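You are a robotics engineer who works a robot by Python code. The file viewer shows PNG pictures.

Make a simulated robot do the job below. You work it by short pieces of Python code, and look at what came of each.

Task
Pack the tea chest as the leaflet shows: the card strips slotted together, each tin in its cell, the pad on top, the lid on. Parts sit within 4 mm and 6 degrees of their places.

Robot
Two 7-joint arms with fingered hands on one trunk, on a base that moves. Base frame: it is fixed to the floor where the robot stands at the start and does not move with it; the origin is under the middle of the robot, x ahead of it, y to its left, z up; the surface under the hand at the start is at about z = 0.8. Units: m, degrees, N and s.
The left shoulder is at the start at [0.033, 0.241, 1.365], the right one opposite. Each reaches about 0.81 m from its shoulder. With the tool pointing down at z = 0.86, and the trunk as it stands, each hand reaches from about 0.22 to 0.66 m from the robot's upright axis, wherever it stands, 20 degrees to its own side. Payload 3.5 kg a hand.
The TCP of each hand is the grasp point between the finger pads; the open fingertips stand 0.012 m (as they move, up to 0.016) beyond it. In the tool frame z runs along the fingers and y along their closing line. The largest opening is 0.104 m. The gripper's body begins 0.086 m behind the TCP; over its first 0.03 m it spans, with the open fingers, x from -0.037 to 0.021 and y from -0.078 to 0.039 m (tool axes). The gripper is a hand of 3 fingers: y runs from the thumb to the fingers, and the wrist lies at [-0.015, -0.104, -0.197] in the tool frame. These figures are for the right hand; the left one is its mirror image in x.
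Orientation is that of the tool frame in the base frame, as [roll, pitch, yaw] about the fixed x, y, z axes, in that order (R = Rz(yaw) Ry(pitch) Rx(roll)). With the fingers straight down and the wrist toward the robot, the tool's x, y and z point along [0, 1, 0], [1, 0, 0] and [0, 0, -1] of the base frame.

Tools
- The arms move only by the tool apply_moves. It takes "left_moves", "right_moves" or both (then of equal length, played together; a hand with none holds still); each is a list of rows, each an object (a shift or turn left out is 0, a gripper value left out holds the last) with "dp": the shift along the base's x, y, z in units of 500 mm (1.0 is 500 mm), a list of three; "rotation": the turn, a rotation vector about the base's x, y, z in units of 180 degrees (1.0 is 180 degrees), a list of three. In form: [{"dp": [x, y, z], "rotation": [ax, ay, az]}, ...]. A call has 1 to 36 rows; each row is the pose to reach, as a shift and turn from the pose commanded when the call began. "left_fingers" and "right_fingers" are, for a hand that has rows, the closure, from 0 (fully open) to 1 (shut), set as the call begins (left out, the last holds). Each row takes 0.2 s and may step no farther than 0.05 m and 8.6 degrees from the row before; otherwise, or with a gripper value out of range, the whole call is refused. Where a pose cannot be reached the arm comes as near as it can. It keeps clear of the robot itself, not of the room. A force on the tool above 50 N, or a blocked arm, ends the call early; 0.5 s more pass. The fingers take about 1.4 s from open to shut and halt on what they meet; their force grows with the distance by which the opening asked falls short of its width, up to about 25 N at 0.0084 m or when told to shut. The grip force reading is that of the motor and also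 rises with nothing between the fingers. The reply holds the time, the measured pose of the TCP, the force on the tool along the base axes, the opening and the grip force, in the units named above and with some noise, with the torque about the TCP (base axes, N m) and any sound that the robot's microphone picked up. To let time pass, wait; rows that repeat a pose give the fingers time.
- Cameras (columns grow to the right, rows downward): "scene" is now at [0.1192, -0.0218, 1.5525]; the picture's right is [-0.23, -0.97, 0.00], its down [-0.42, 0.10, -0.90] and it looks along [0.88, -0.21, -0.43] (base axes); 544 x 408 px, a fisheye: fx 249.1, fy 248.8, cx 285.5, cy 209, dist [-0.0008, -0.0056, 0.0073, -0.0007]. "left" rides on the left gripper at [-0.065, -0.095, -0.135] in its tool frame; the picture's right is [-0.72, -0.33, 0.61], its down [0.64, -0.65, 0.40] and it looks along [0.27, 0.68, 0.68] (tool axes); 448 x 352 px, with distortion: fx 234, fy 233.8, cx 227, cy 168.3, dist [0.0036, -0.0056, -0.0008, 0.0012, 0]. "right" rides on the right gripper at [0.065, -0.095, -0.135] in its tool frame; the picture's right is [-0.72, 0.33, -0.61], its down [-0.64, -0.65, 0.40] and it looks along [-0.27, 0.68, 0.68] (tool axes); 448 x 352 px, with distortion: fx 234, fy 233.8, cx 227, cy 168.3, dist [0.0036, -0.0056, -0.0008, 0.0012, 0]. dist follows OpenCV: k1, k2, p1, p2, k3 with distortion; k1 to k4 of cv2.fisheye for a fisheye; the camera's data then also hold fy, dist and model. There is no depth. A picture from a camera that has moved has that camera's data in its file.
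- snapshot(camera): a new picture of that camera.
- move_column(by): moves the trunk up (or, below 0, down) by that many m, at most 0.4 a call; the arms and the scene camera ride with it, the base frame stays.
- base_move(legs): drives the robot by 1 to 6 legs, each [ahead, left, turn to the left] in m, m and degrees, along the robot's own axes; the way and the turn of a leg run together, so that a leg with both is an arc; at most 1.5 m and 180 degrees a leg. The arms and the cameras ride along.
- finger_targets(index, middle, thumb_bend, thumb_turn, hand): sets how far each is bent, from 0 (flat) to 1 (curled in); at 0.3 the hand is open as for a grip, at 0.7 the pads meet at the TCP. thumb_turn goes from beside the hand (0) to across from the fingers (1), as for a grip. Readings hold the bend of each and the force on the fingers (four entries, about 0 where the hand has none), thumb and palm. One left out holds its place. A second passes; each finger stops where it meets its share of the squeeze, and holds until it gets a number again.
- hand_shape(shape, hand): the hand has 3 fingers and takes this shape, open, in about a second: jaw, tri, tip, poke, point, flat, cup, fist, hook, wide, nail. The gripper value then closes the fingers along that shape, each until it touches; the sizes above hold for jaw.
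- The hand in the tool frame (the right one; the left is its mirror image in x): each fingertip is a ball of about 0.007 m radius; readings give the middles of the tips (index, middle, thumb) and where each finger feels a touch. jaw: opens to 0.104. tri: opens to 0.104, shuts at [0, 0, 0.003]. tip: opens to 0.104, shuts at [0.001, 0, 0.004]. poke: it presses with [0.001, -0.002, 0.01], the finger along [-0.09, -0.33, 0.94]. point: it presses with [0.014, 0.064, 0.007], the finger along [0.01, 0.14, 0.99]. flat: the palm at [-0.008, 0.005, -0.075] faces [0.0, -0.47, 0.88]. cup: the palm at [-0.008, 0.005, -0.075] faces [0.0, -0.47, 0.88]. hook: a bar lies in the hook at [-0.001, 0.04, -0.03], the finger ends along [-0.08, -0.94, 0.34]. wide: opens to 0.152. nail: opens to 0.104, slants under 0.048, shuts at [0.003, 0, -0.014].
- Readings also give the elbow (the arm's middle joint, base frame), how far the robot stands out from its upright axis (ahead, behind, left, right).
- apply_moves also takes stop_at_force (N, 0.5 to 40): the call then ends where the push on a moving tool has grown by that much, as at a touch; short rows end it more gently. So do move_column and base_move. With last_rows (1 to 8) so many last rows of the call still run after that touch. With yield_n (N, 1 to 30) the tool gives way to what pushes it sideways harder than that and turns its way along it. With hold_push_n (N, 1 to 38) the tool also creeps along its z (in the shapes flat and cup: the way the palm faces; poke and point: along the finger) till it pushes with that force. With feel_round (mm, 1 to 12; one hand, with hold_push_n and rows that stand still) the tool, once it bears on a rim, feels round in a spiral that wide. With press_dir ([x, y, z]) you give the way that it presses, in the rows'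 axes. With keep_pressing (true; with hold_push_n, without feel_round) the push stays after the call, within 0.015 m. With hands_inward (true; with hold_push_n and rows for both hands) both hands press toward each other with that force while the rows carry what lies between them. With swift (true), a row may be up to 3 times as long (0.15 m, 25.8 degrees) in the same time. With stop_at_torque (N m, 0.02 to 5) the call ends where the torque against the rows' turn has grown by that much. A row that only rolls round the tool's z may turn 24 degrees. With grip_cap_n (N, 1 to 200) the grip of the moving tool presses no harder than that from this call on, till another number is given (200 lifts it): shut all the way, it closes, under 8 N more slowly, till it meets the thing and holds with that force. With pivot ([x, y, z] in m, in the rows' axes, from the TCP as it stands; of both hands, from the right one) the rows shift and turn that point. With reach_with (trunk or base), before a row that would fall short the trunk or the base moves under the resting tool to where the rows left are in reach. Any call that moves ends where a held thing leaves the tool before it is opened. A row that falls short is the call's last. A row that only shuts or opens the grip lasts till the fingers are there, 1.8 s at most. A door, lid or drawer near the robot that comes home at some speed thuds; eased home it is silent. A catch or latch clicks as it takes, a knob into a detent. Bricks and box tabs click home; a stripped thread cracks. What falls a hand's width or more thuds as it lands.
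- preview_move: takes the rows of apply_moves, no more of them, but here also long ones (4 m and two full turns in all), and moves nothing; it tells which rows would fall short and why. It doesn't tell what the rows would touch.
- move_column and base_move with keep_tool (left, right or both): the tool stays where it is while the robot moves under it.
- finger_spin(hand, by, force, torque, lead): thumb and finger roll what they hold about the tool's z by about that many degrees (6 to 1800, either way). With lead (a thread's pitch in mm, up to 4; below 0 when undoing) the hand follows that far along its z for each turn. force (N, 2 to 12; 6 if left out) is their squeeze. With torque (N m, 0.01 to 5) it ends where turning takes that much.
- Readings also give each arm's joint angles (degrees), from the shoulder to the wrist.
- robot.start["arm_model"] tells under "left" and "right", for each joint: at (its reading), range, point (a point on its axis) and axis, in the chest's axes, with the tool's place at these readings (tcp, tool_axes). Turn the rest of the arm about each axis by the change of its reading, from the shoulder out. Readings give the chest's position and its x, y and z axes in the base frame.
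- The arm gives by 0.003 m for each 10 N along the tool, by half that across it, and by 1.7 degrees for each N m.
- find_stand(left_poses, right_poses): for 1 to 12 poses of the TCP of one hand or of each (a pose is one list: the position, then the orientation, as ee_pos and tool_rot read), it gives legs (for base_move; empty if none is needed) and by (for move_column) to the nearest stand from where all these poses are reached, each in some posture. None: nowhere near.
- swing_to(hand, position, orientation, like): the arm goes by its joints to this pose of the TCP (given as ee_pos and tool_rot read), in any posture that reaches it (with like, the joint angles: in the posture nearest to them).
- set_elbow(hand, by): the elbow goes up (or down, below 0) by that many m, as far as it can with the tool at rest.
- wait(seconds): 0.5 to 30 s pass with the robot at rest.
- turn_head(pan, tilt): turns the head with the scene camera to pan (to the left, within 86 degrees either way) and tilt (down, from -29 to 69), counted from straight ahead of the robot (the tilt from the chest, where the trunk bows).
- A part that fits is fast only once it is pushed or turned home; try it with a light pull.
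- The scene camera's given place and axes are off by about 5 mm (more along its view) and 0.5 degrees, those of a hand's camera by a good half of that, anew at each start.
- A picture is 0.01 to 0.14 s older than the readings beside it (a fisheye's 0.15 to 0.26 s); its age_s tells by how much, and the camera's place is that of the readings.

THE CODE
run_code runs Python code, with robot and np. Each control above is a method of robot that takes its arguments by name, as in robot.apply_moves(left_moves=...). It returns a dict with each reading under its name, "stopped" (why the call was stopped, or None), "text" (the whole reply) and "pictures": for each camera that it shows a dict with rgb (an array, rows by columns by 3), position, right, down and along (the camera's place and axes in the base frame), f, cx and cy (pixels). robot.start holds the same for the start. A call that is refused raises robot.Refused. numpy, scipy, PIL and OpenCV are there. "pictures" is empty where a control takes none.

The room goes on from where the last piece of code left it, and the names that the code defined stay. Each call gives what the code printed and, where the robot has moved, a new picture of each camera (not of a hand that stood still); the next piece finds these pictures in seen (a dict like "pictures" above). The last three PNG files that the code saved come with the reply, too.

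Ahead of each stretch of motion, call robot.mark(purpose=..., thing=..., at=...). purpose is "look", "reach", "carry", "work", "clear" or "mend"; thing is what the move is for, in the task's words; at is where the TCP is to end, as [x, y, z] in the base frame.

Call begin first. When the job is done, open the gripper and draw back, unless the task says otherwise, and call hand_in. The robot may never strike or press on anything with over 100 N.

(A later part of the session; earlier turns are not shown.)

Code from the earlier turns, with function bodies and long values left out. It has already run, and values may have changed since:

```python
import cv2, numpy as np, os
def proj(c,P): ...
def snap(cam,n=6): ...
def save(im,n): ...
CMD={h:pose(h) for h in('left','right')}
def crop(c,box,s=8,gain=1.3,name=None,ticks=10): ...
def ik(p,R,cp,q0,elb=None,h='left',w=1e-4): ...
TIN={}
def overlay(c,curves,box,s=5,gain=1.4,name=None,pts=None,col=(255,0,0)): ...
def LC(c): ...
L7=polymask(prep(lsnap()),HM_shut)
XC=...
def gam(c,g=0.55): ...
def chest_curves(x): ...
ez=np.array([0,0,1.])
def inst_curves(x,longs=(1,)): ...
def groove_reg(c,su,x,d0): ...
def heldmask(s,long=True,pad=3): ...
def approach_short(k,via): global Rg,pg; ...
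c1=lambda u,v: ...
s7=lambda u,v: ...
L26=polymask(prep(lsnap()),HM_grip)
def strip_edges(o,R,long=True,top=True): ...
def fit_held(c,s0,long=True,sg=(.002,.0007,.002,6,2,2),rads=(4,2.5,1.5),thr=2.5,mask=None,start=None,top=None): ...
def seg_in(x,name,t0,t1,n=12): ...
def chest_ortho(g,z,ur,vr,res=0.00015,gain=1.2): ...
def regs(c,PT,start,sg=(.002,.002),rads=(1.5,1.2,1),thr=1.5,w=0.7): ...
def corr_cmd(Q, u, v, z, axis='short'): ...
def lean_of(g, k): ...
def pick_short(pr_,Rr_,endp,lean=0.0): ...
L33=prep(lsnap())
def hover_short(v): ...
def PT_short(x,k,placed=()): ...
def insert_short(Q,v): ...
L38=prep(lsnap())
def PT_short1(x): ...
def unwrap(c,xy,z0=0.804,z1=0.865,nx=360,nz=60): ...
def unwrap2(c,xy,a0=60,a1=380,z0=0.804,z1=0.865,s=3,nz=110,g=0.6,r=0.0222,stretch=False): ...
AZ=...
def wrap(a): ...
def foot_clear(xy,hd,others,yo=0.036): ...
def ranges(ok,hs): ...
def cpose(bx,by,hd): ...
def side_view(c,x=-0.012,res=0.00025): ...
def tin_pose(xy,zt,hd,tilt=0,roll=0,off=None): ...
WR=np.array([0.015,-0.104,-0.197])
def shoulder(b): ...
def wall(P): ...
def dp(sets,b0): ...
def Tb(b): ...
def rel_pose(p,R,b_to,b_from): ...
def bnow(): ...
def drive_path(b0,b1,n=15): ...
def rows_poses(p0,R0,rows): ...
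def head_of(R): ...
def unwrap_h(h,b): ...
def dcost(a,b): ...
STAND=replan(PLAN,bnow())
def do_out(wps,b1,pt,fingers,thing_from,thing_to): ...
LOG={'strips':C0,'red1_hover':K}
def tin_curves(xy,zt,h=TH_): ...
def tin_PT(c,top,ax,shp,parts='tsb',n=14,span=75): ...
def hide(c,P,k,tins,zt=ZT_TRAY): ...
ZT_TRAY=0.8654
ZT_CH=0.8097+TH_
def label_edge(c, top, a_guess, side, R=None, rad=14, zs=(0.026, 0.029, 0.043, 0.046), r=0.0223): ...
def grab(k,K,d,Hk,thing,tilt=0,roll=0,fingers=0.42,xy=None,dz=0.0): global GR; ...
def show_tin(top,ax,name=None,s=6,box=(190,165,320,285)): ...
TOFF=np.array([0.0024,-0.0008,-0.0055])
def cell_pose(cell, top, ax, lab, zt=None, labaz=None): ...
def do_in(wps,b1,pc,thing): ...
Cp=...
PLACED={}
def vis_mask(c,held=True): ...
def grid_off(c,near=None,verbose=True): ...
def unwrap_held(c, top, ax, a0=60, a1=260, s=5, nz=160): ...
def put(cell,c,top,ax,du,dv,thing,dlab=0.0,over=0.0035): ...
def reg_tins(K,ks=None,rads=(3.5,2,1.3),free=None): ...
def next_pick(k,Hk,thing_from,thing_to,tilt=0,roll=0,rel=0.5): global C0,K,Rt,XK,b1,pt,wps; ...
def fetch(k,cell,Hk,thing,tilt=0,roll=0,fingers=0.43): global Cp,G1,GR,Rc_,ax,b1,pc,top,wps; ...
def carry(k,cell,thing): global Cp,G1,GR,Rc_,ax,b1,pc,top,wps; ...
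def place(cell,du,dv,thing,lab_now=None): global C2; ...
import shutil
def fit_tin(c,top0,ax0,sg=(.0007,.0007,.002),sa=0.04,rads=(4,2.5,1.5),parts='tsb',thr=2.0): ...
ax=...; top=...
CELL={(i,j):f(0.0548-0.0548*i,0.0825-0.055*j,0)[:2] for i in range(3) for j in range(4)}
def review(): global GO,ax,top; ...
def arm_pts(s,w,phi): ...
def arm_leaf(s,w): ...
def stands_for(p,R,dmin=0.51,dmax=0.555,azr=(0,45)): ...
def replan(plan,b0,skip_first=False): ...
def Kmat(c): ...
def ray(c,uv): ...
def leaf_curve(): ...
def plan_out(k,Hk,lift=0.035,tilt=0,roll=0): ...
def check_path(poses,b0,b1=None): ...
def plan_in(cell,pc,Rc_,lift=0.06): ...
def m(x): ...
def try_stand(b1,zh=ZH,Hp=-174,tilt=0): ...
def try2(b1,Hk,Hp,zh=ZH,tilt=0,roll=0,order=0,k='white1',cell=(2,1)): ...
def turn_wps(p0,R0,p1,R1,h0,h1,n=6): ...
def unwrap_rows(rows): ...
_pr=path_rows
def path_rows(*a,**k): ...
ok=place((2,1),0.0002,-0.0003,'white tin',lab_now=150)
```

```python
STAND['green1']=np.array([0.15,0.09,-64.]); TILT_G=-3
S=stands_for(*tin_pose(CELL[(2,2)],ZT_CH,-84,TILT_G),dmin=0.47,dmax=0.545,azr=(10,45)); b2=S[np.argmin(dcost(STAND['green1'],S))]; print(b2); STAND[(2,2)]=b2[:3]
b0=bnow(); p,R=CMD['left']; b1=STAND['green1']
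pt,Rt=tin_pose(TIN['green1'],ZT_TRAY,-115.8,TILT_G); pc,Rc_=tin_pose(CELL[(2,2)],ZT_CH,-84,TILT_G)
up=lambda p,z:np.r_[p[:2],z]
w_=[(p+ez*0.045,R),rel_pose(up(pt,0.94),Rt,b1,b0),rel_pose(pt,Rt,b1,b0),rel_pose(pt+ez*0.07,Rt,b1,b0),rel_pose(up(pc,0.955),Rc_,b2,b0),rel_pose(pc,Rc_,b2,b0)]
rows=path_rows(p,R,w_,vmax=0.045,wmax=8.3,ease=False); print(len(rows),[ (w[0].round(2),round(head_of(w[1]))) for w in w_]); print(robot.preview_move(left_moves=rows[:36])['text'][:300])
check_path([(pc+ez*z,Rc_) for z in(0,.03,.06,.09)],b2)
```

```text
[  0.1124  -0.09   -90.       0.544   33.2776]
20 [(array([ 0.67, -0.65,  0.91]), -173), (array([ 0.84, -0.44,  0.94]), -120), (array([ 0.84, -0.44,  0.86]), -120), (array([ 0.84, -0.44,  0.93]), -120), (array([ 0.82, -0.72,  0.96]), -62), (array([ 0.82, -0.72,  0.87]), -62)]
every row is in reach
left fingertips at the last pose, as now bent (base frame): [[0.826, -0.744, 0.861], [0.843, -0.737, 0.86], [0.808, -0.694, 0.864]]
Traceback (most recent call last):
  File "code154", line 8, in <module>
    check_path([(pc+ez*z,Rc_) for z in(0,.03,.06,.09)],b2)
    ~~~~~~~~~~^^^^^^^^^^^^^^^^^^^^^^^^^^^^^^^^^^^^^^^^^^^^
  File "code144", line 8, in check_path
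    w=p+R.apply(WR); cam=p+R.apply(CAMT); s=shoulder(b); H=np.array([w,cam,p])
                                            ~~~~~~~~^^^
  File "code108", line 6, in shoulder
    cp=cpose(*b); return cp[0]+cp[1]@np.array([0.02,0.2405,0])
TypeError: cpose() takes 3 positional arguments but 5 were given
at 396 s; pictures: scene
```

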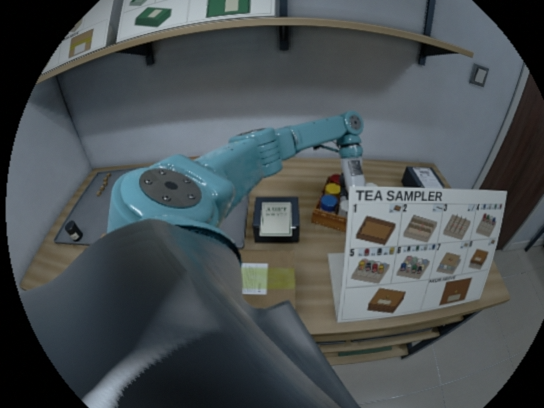

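```python
ROLL_B=-12
sets=[((2,2),-84,stands_for(*tin_pose(CELL[(2,2)],ZT_CH,-84,TILT_G),dmin=0.47,dmax=0.54,azr=(10,45))),('black2',-56,stands_for(*tin_pose(TIN['black2'],ZT_TRAY,-56,0,ROLL_B),dmin=0.52,dmax=0.55)),((2,3),-81,stands_for(*tin_pose(CELL[(2,3)],ZT_CH,-81,0,ROLL_B),dmin=0.47,dmax=0.54,azr=(10,45)))]
print([len(s[2]) for s in sets])
for s,b in zip(sets,dp(sets,STAND['green1'])): STAND[s[0]]=b[:3]; print(s[0],b.round(3))
check_path([(pc+ez*z,Rc_) for z in(0,.03,.06,.09)],STAND[(2,2)])
ZH=0.94; print(next_pick('green1',-115.8,'white tin','green tin',tilt=TILT_G,rel=0.52)); ZH=0.955
```

```text
[342, 97, 341]
(2, 2) [  0.126  -0.17  -70.      0.537  10.728]
black2 [  0.092  -0.1   -15.      0.524  44.237]
(2, 3) [  0.099  -0.25  -65.      0.537  10.504]
{'cam': 0.044, 'wrist': 0.121, 'arm': 0.103, 'tcp': 0.162, 'wall': 0.38, 'elbow': 0.648, 'reach': 0.046}
base margin to bench 0.027  {'cam': 0.232, 'wrist': 0.253, 'arm': 0.137, 'tcp': 0.209, 'wall': 0.138, 'elbow': 0.244, 'reach': 0.03}
13 rows; to [ 0.843 -0.439  0.94 ] -120 every row is in reach
left p [0.8447, -0.4385, 0.9397] rot [-177.2, 0.4, -30.1] F [0.9, 0.2, 0.1] T [0.0, -0.01, 0.0] w 0.0495 gf 0.0 elb [0.6466, -0.2567, 1.153] q [45.2, 84.4, -35.3, 46.2, 119.9, -89.9, -93.0]
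t 400.6 base [0.1017, -0.3487, -68.1] chest [0.121, -0.3986, 1.1802] stopped None
left p [0.8982, 0.0526, 0.9411] rot [-177.1, 0.2, -26.1] F [0.0, 0.0, 0.7] T [-0.03, 0.02, 0.03] w 0.0495 gf 0.0 elb [0.6908, 0.2143, 1.1566] q [45.1, 84.5, -35.3, 46.4, 119.9, -89.7, -93.0]
t 403.5 base [0.1506, 0.0896, -64.2] chest [0.1758, 0.0415, 1.1808] stopped None
n 42 med|r| 0.199 cost 5.9
{'green1': [0.3, 0.1]} [-0.0003 -0.0012 -0.0005  0.0014  0.0006 -0.0006]
True
at 404 s; pictures: scene, right, left, o2.png, o1.png
```

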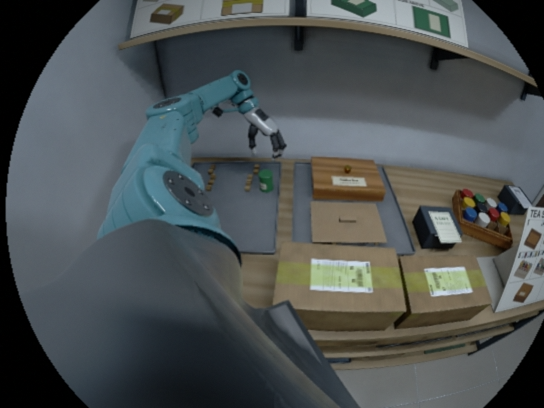

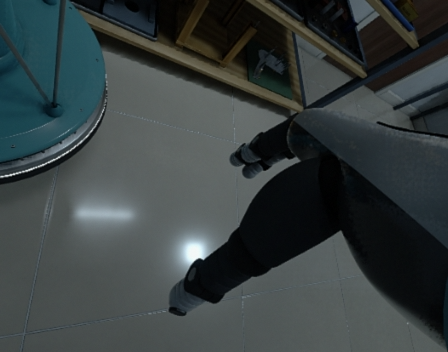

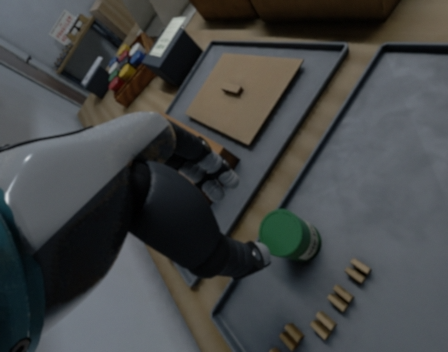

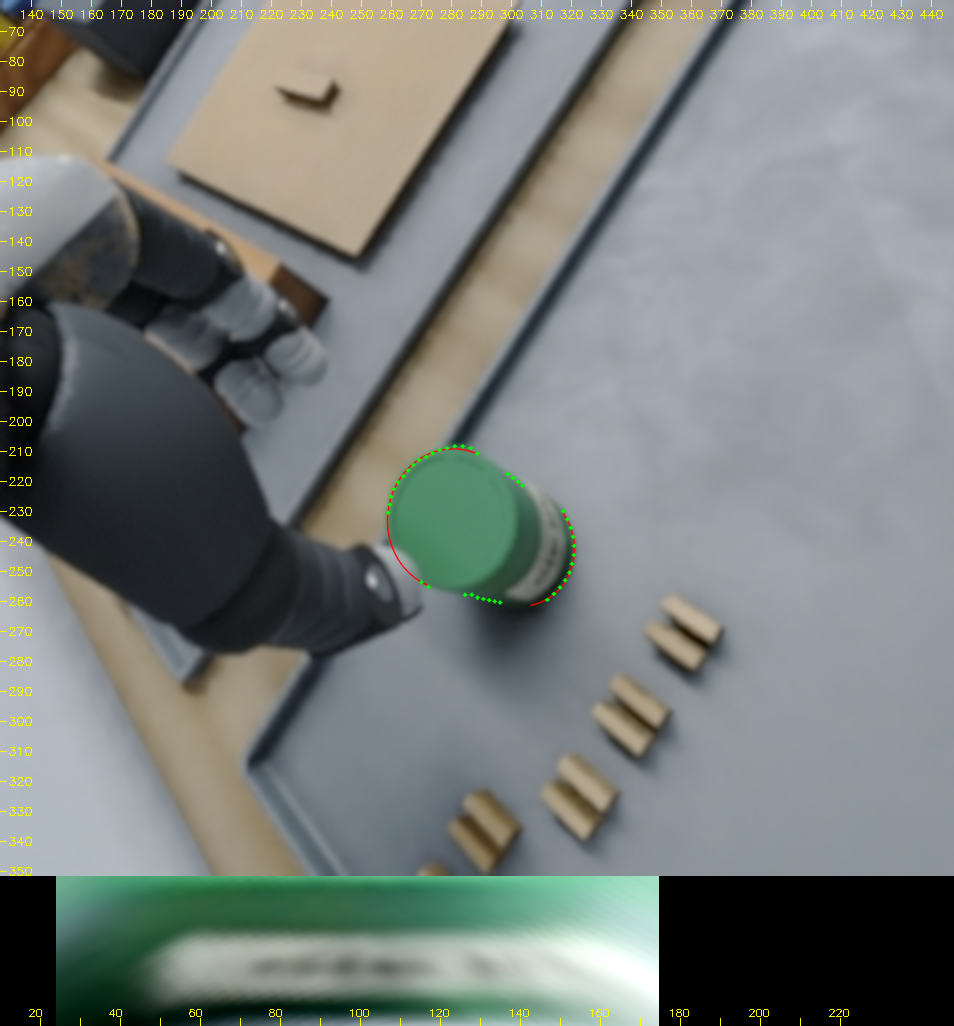

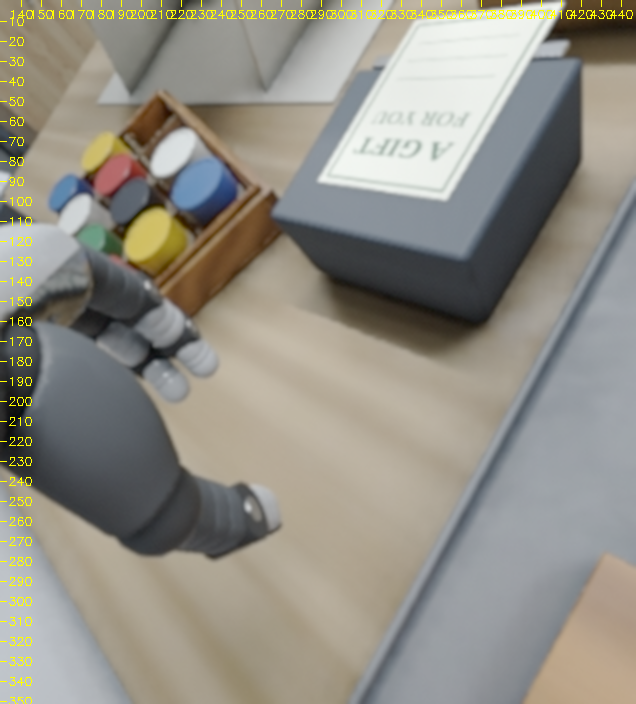

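```python
AZ['green1']=118; S44=snap('scene',8)
b0=bnow(); p,R=CMD['left']; b2=STAND[(2,2)]
pt,Rt=tin_pose(XK['green1'],ZT_TRAY,-117,TILT_G); pc,Rc_=tin_pose(CELL[(2,2)],ZT_CH,-84,TILT_G); pr,Rr=rel_pose(up(pc,0.955),Rc_,b2,b0)
w_=[(pt,Rt),(pt+ez*0.07,Rt)]+turn_wps(pt+ez*0.07,Rt,pr,Rr,unwrap_h(-117,b0),unwrap_h(head_of(Rr),b0))+[rel_pose(pc,Rc_,b2,b0)]
rows=path_rows(p,R,w_,vmax=0.025,wmax=7.5,ease=False); t=robot.preview_move(left_moves=rows[:36])['text']; print(len(rows),pr,t[:200])
if t.startswith('every'): print(fetch('green1',(2,2),-117,'green tin',tilt=TILT_G))
```

```text
29 [ 0.7164 -0.3886  0.955 ] every row is in reach
left fingertips at the last pose, as now bent (base frame): [[0.718, -0.42, 0.859], [0.735, -0.417, 0.859], [0.711, -0.356, 0.864]]
foot clearance 0.2499 shift [-0.0019 -0.0004 -0.0816] -0.8
left p [0.8971, 0.0536, 0.8574] rot [-177.0, -0.2, -26.9] F [-0.2, -1.1, 0.1] T [0.01, -0.03, 0.03] w 0.0577 gf 0.1 elb [0.6875, 0.2032, 1.1194] q [38.4, 78.0, -36.6, 40.1, 122.0, -83.1, -101.6]
t 405.3 base [0.1507, 0.0899, -64.2] chest [0.1759, 0.0416, 1.1808] stopped None
0.0397 [[-0.0057, 0.0262, 0.0038], [0.0114, 0.0275, 0.0039], [-0.0001, -0.0276, 0.0032]] [7.4, 4.8, 0.0, 0.0, 12.2, 0.0] [0.6, 0.7, -0.3]
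place heading -83.7
base margin to bench 0.025  {'cam': 0.051, 'wrist': 0.15, 'arm': 0.12, 'tcp': 0.162, 'wall': 0.14, 'elbow': 0.241, 'reach': 0.021}
{'cam': 0.043, 'wrist': 0.121, 'arm': 0.102, 'tcp': 0.175, 'wall': 0.38, 'elbow': 0.648, 'reach': 0.046}
24 rows; to [ 0.716 -0.388  0.955] -78 room to the cartons 0.17 every row is in reach
left p [0.7173, -0.3882, 0.9551] rot [-176.9, 0.0, 12.3] F [-0.7, 0.4, -0.5] T [0.03, -0.03, 0.0] w 0.0394 gf 13.6 elb [0.6466, -0.0298, 1.1007] q [76.8, 34.9, -49.2, 62.9, 58.3, -71.2, 4.0]
t 411.9 base [0.1507, 0.0899, -64.2] chest [0.1758, 0.0414, 1.1806] stopped None
[7.9, 4.8, 0.1, 0.0, 12.3, 0.1] 0.0394
left p [0.6389, -0.7029, 0.955] rot [-177.0, 0.0, 6.2] F [1.0, 0.4, -0.2] T [0.0, 0.02, -0.01] w 0.0394 gf 14.0 elb [0.6092, -0.3377, 1.0977] q [76.8, 35.0, -49.2, 63.0, 58.4, -71.1, 3.9]
t 414.0 base [0.1266, -0.1706, -70.0] chest [0.1443, -0.219, 1.1807] stopped None
tin top [ 0.0035 -0.0012 -0.0056] dr 0.0005 tilt [0.7 0.4] sd [0.5 0.7] bottom [0.0028 0.0016 0.0557] n 34 rms 0.39
u []
v []
grid [None, None]
True
at 414 s; pictures: scene, right, left, o1.png
```

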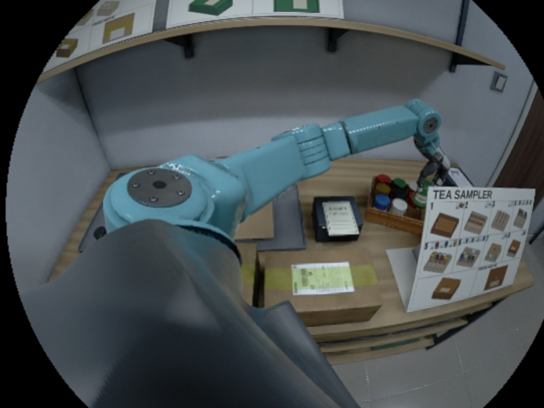

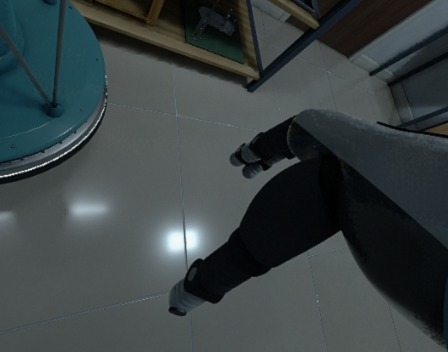

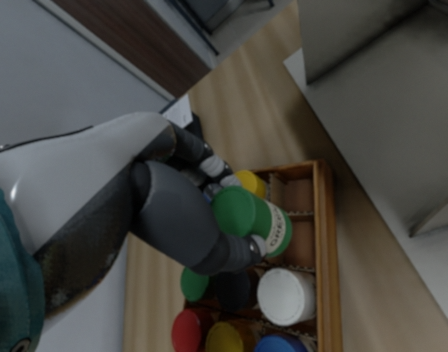

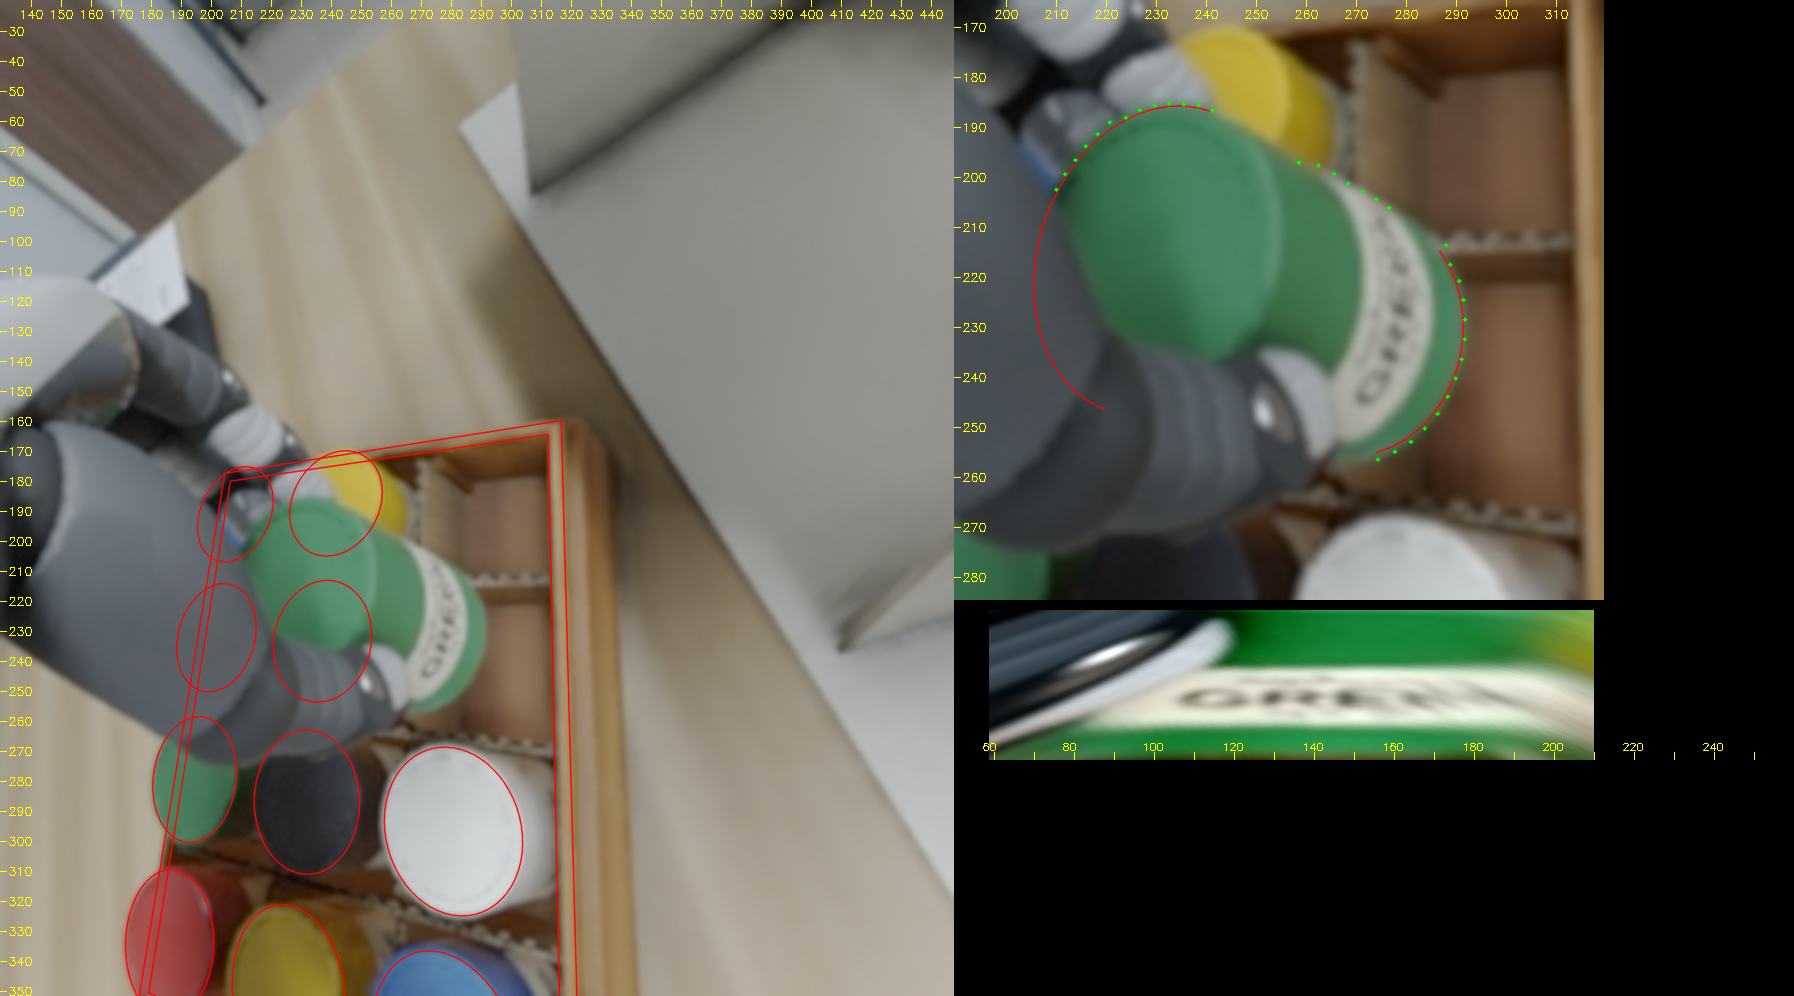

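```python
ok=place((2,2),0.0003,-0.0002,'green tin',lab_now=150.4); print(ok); shutil.copy('o1.png','o3.png')
if ok: print(next_pick('black2',-56,'green tin','black tin',roll=ROLL_B,rel=0.52))
```

```text
shift [-0.0003 -0.0016 -0.0889] [-0.3 -0.5  0.9] heading -82.8
left p [0.6372, -0.7047, 0.8647] rot [-177.7, -0.4, 7.2] F [0.1, 0.5, 0.7] T [-0.03, 0.04, 0.0] w 0.0394 gf 13.7 elb [0.5945, -0.3327, 1.0567] q [68.3, 32.7, -49.6, 58.6, 54.7, -60.0, 3.1]
t 418.9 base [0.1245, -0.1673, -70.1] chest [0.1443, -0.219, 1.1807] stopped stopped in row 14 (left hand): the force on the tool changed by as much as was asked; the commanded pose now lies on the row's line, as far along as the tool got
above planned -0.0014 xy err [-0.0014 -0.0002]
True
base margin to bench 0.031  {'cam': 0.05, 'wrist': 0.117, 'arm': 0.098, 'tcp': 0.186, 'wall': 0.102, 'elbow': 0.102, 'reach': 0.047}
13 rows; to [ 0.743 -0.453  0.955] -111 every row is in reach
left p [0.7417, -0.4534, 0.9548] rot [-179.8, 12.0, -20.9] F [-0.8, 0.8, -0.3] T [-0.01, 0.03, -0.02] w 0.0491 gf 0.0 elb [0.6707, -0.1496, 1.1071] q [49.1, 70.5, -26.6, 71.1, 105.7, -82.9, -45.8]
t 423.2 base [0.1245, -0.1673, -70.1] chest [0.1444, -0.2191, 1.1807] stopped None
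left p [0.6764, 0.2418, 0.9543] rot [-179.8, 11.8, 34.1] F [-0.8, 0.7, 0.2] T [0.01, 0.02, 0.01] w 0.0491 gf 0.1 elb [0.3857, 0.3594, 1.1109] q [49.2, 70.5, -26.7, 71.1, 105.7, -82.9, -45.7]
t 426.2 base [0.0917, -0.1017, -15.0] chest [0.1415, -0.1148, 1.1793] stopped None
n 38 med|r| 0.393 cost 8.8
{'black2': [0.3, 0.1]} [ 0.0008 -0.0006 -0.0006 -0.0002  0.0022 -0.0008]
True
at 426 s; pictures: scene, right, left, o3.png, o2.png, o1.png
```

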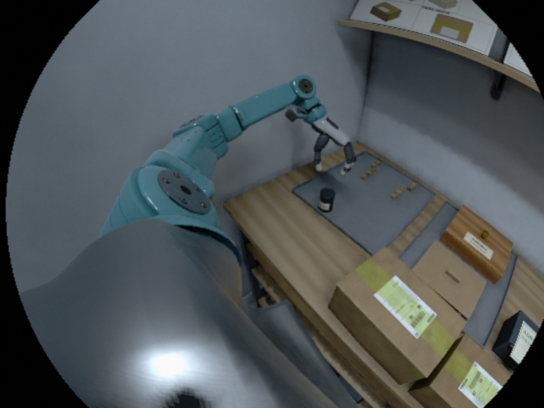

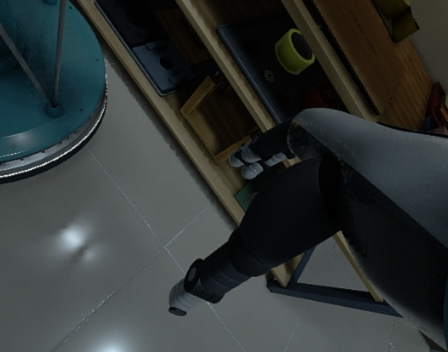

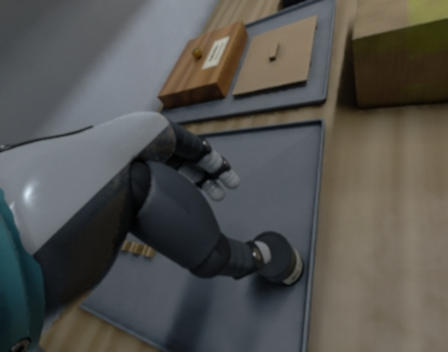

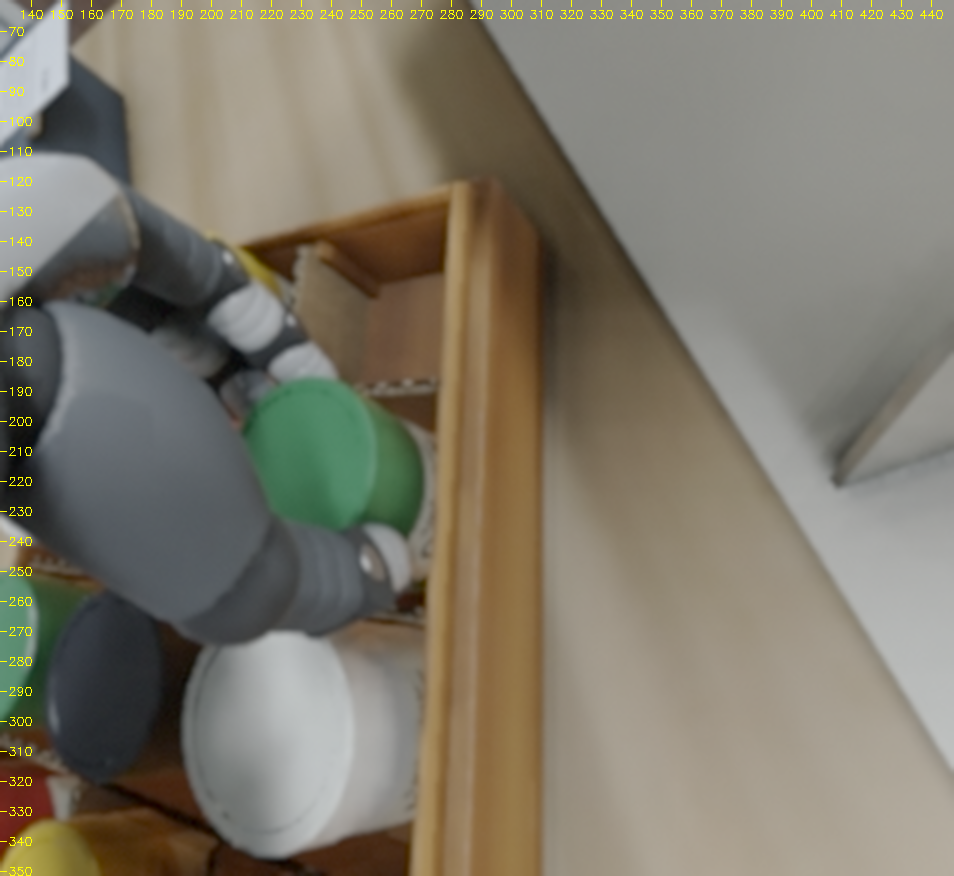

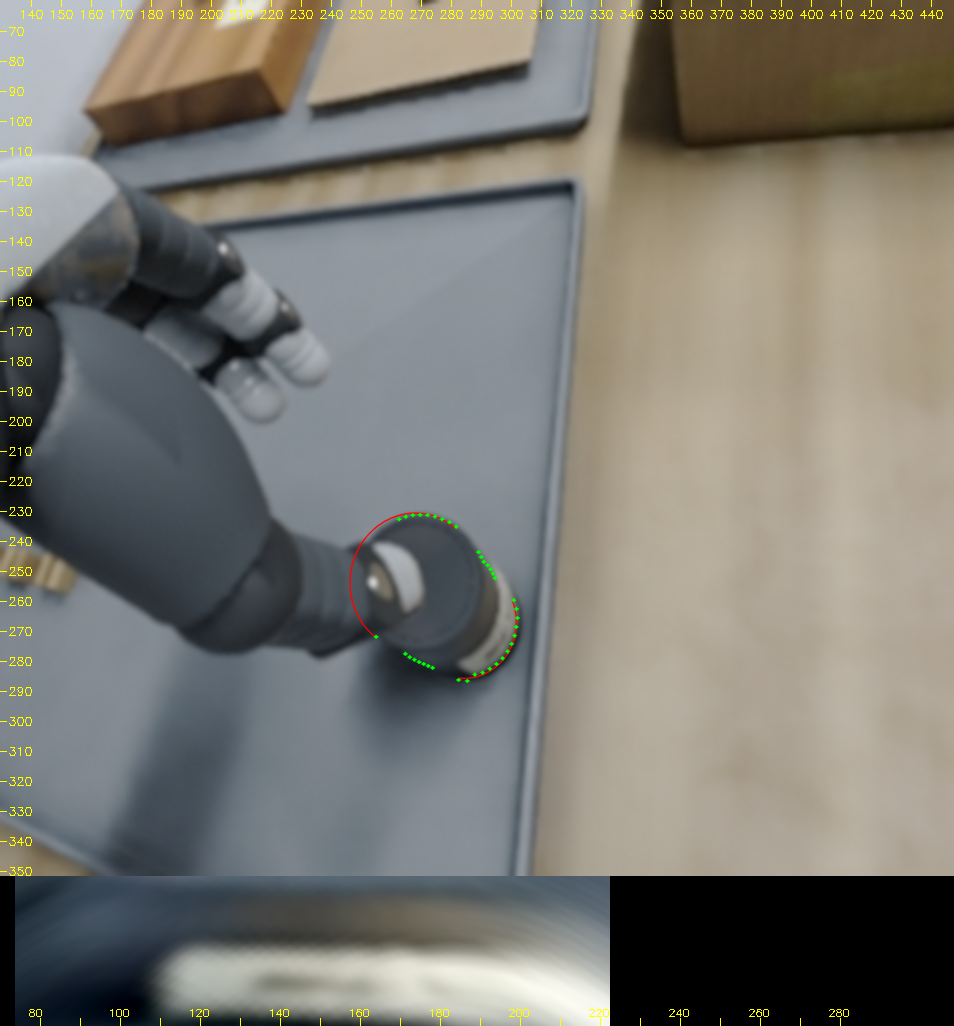

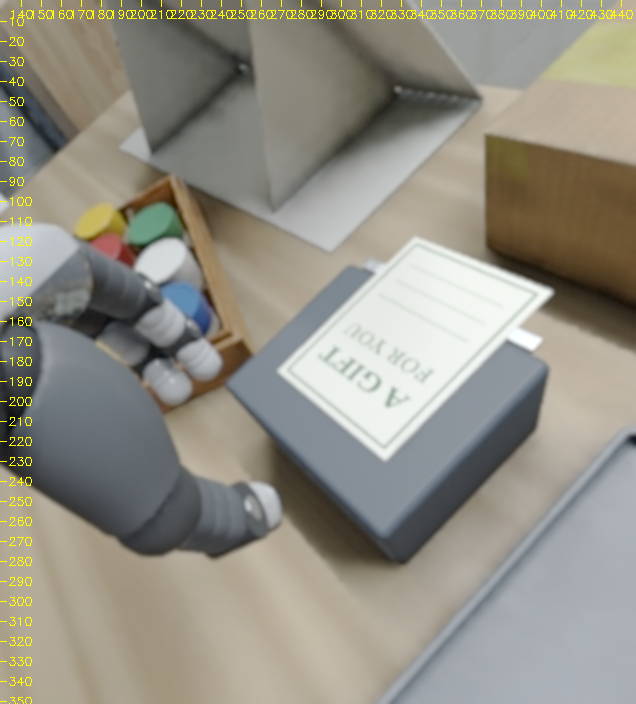

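```python
AZ['black2']=175.7; TOFF0=TOFF.copy(); TOFF=np.array([0.0005,-0.0008,-0.0052])
def review():
    global top,ax,GO
    t0=np.array([TOFF[0]+0.0003,-0.0008,-0.0045]); top,ax=fit_tin(Cp,t0,GR['ax']); a=show_tin(top,ax,None,5,(190,165,320,285)); u=unwrap_held(Cp,top,ax,a0=50,a1=260,s=4,nz=150)
    b=overlay(LC(gam(Cp)),chest_curves(XC)[:2]+[tin_curves(CELL[j],ZT_CH)[0] for j in PLACED],(130,20,448,352),3,1.1)
    W=np.zeros((996,954+840,3),np.uint8); W[:,:954]=b; W[:600,954:954+650]=a; W[610:760,954:]=u; save(W,'o1.png')
print(fetch('black2',(2,3),-56.5,'black tin',roll=ROLL_B))
```

```text
foot clearance 0.05 shift [ 0.0051  0.0041 -0.0944] -0.4
left p [0.6808, 0.2459, 0.8599] rot [179.9, 12.0, 33.6] F [0.5, -0.2, 0.2] T [0.0, 0.0, 0.02] w 0.0576 gf 0.1 elb [0.3904, 0.3416, 1.0683] q [42.4, 63.8, -27.2, 61.8, 104.2, -76.5, -56.9]
t 427.9 base [0.0916, -0.1016, -15.0] chest [0.1414, -0.1143, 1.1793] stopped None
0.0397 [[-0.0065, 0.0256, 0.0036], [0.011, 0.0255, 0.0028], [0.0006, -0.0279, 0.0029]] [8.8, 3.6, 0.1, 0.1, 12.5, 0.0] [-0.2, -0.5, -0.6]
place heading -80.8
base margin to bench 0.042  {'cam': 0.056, 'wrist': 0.153, 'arm': 0.101, 'tcp': 0.143, 'wall': 0.101, 'elbow': 0.101, 'reach': 0.058}
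{'cam': 0.046, 'wrist': 0.132, 'arm': 0.093, 'tcp': 0.156, 'wall': 0.372, 'elbow': 0.709, 'reach': 0.045}
17 rows; to [ 0.808 -0.029  0.955] -31 room to the cartons 0.186 every row is in reach
left p [0.807, -0.0283, 0.9556] rot [179.9, 12.2, 59.0] F [-0.5, 0.6, -0.2] T [-0.01, 0.01, -0.02] w 0.0399 gf 14.3 elb [0.5005, 0.191, 1.0835] q [72.7, 33.3, -42.7, 63.0, 65.7, -68.8, 3.4]
t 433.3 base [0.0916, -0.1016, -15.0] chest [0.1424, -0.1154, 1.1813] stopped None
[8.9, 4.0, 0.1, 0.1, 13.1, 0.0] 0.0399
left p [0.6198, -0.7499, 0.9561] rot [179.8, 12.2, 9.3] F [-0.1, -0.7, -0.8] T [0.04, 0.02, 0.01] w 0.0398 gf 14.0 elb [0.5886, -0.3708, 1.0831] q [72.8, 33.2, -42.8, 62.8, 65.6, -68.8, 3.2]
t 436.0 base [0.1003, -0.2473, -65.0] chest [0.1235, -0.297, 1.1818] stopped None
tin top [ 0.0005 -0.0005 -0.0046] dr -0.0 tilt [ 1.2 -0.2] sd [0.4 0.7] bottom [ 0.012  -0.0003  0.0557] n 31 rms 0.27
True
at 436 s; pictures: scene, right, left, o1.png
```

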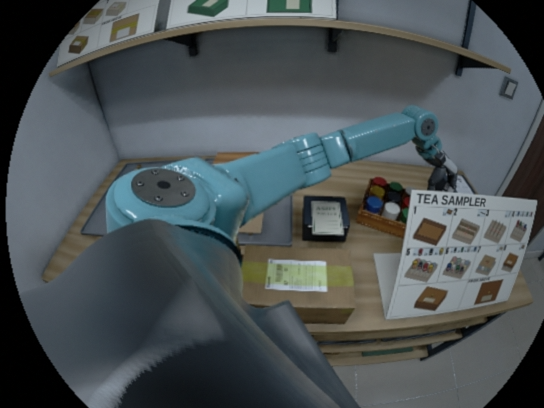

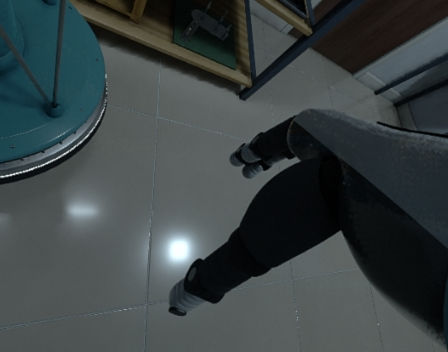

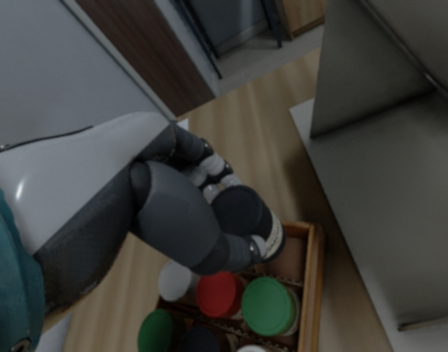

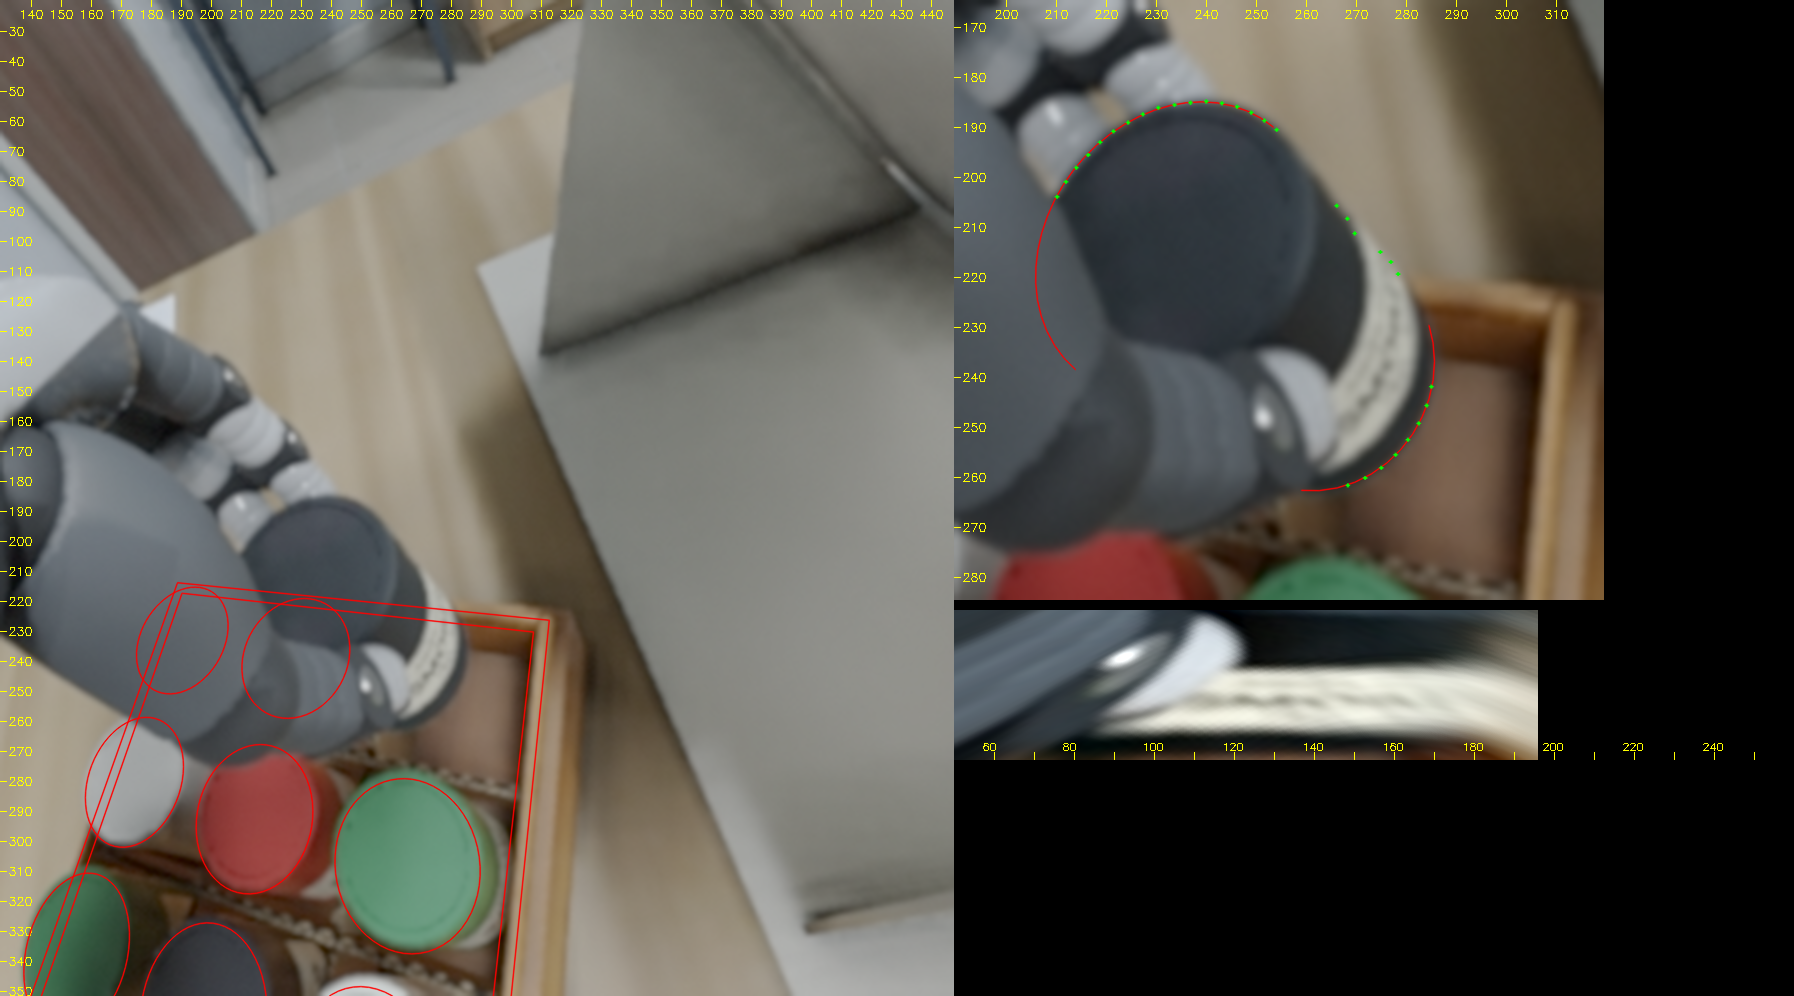

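```python
ok=place((2,3),0.0002,-0.0005,'black tin',lab_now=150.6); print(ok); shutil.copy('o1.png','o3.png')
PV={'L33':L33,'L38':L38,'L7':L7,'L26':L26,'b1':LOG['blue1_hover'],'g1':LOG['green1_hover'],'k1':LOG['black1_hover'],'k2':LOG['black2_hover'],'y1':LOG['yellow1_hover'],'w1b':LOG['white1_before'],'r1':LOG['red1_hover'],'g1g':LOG['green1_grip'],'b1g':LOG['blue1_grip'],'y1g':LOG['yellow1_grip']}
ims=[]
for k,c in PV.items():
    g=LC(gam(c)); q=proj(g,np.array([[0.73,-0.18,0.825]]))[0]
    if np.isfinite(q).all() and 15<q[0]<433 and 10<q[1]<342:
        x0=int(np.clip(q[0]-45,0,358)); y0=int(np.clip(q[1]-40,0,272)); im=crop(g,(x0,y0,x0+90,y0+80),5,1.15); cv2.putText(im,k+str(g['position'].round(2)),(60,390),0,0.5,(0,0,0),1); ims.append(im)
while len(ims)%3: ims.append(np.zeros_like(ims[0]))
save(np.vstack([np.hstack(ims[i:i+3]) for i in range(0,len(ims),3)]),'o1.png')
```

```text
shift [-0.0038 -0.0014 -0.0898] [ 0.4 -0.7  0.8] heading -79.8
left p [0.6152, -0.7519, 0.867] rot [-179.8, 11.5, 10.1] F [-0.6, 0.1, 0.9] T [0.0, 0.03, 0.01] w 0.0397 gf 14.4 elb [0.5697, -0.371, 1.0494] q [65.2, 30.2, -43.2, 57.5, 63.2, -59.1, -0.9]
t 440.9 base [0.1002, -0.2475, -65.0] chest [0.122, -0.298, 1.181] stopped stopped in row 14 (left hand): the force on the tool changed by as much as was asked; the commanded pose now lies on the row's line, as far along as the tool got
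above planned 0.0007 xy err [-0.0008 -0.0006]
True
at 441 s; pictures: scene, left, o3.png, o1.png
```

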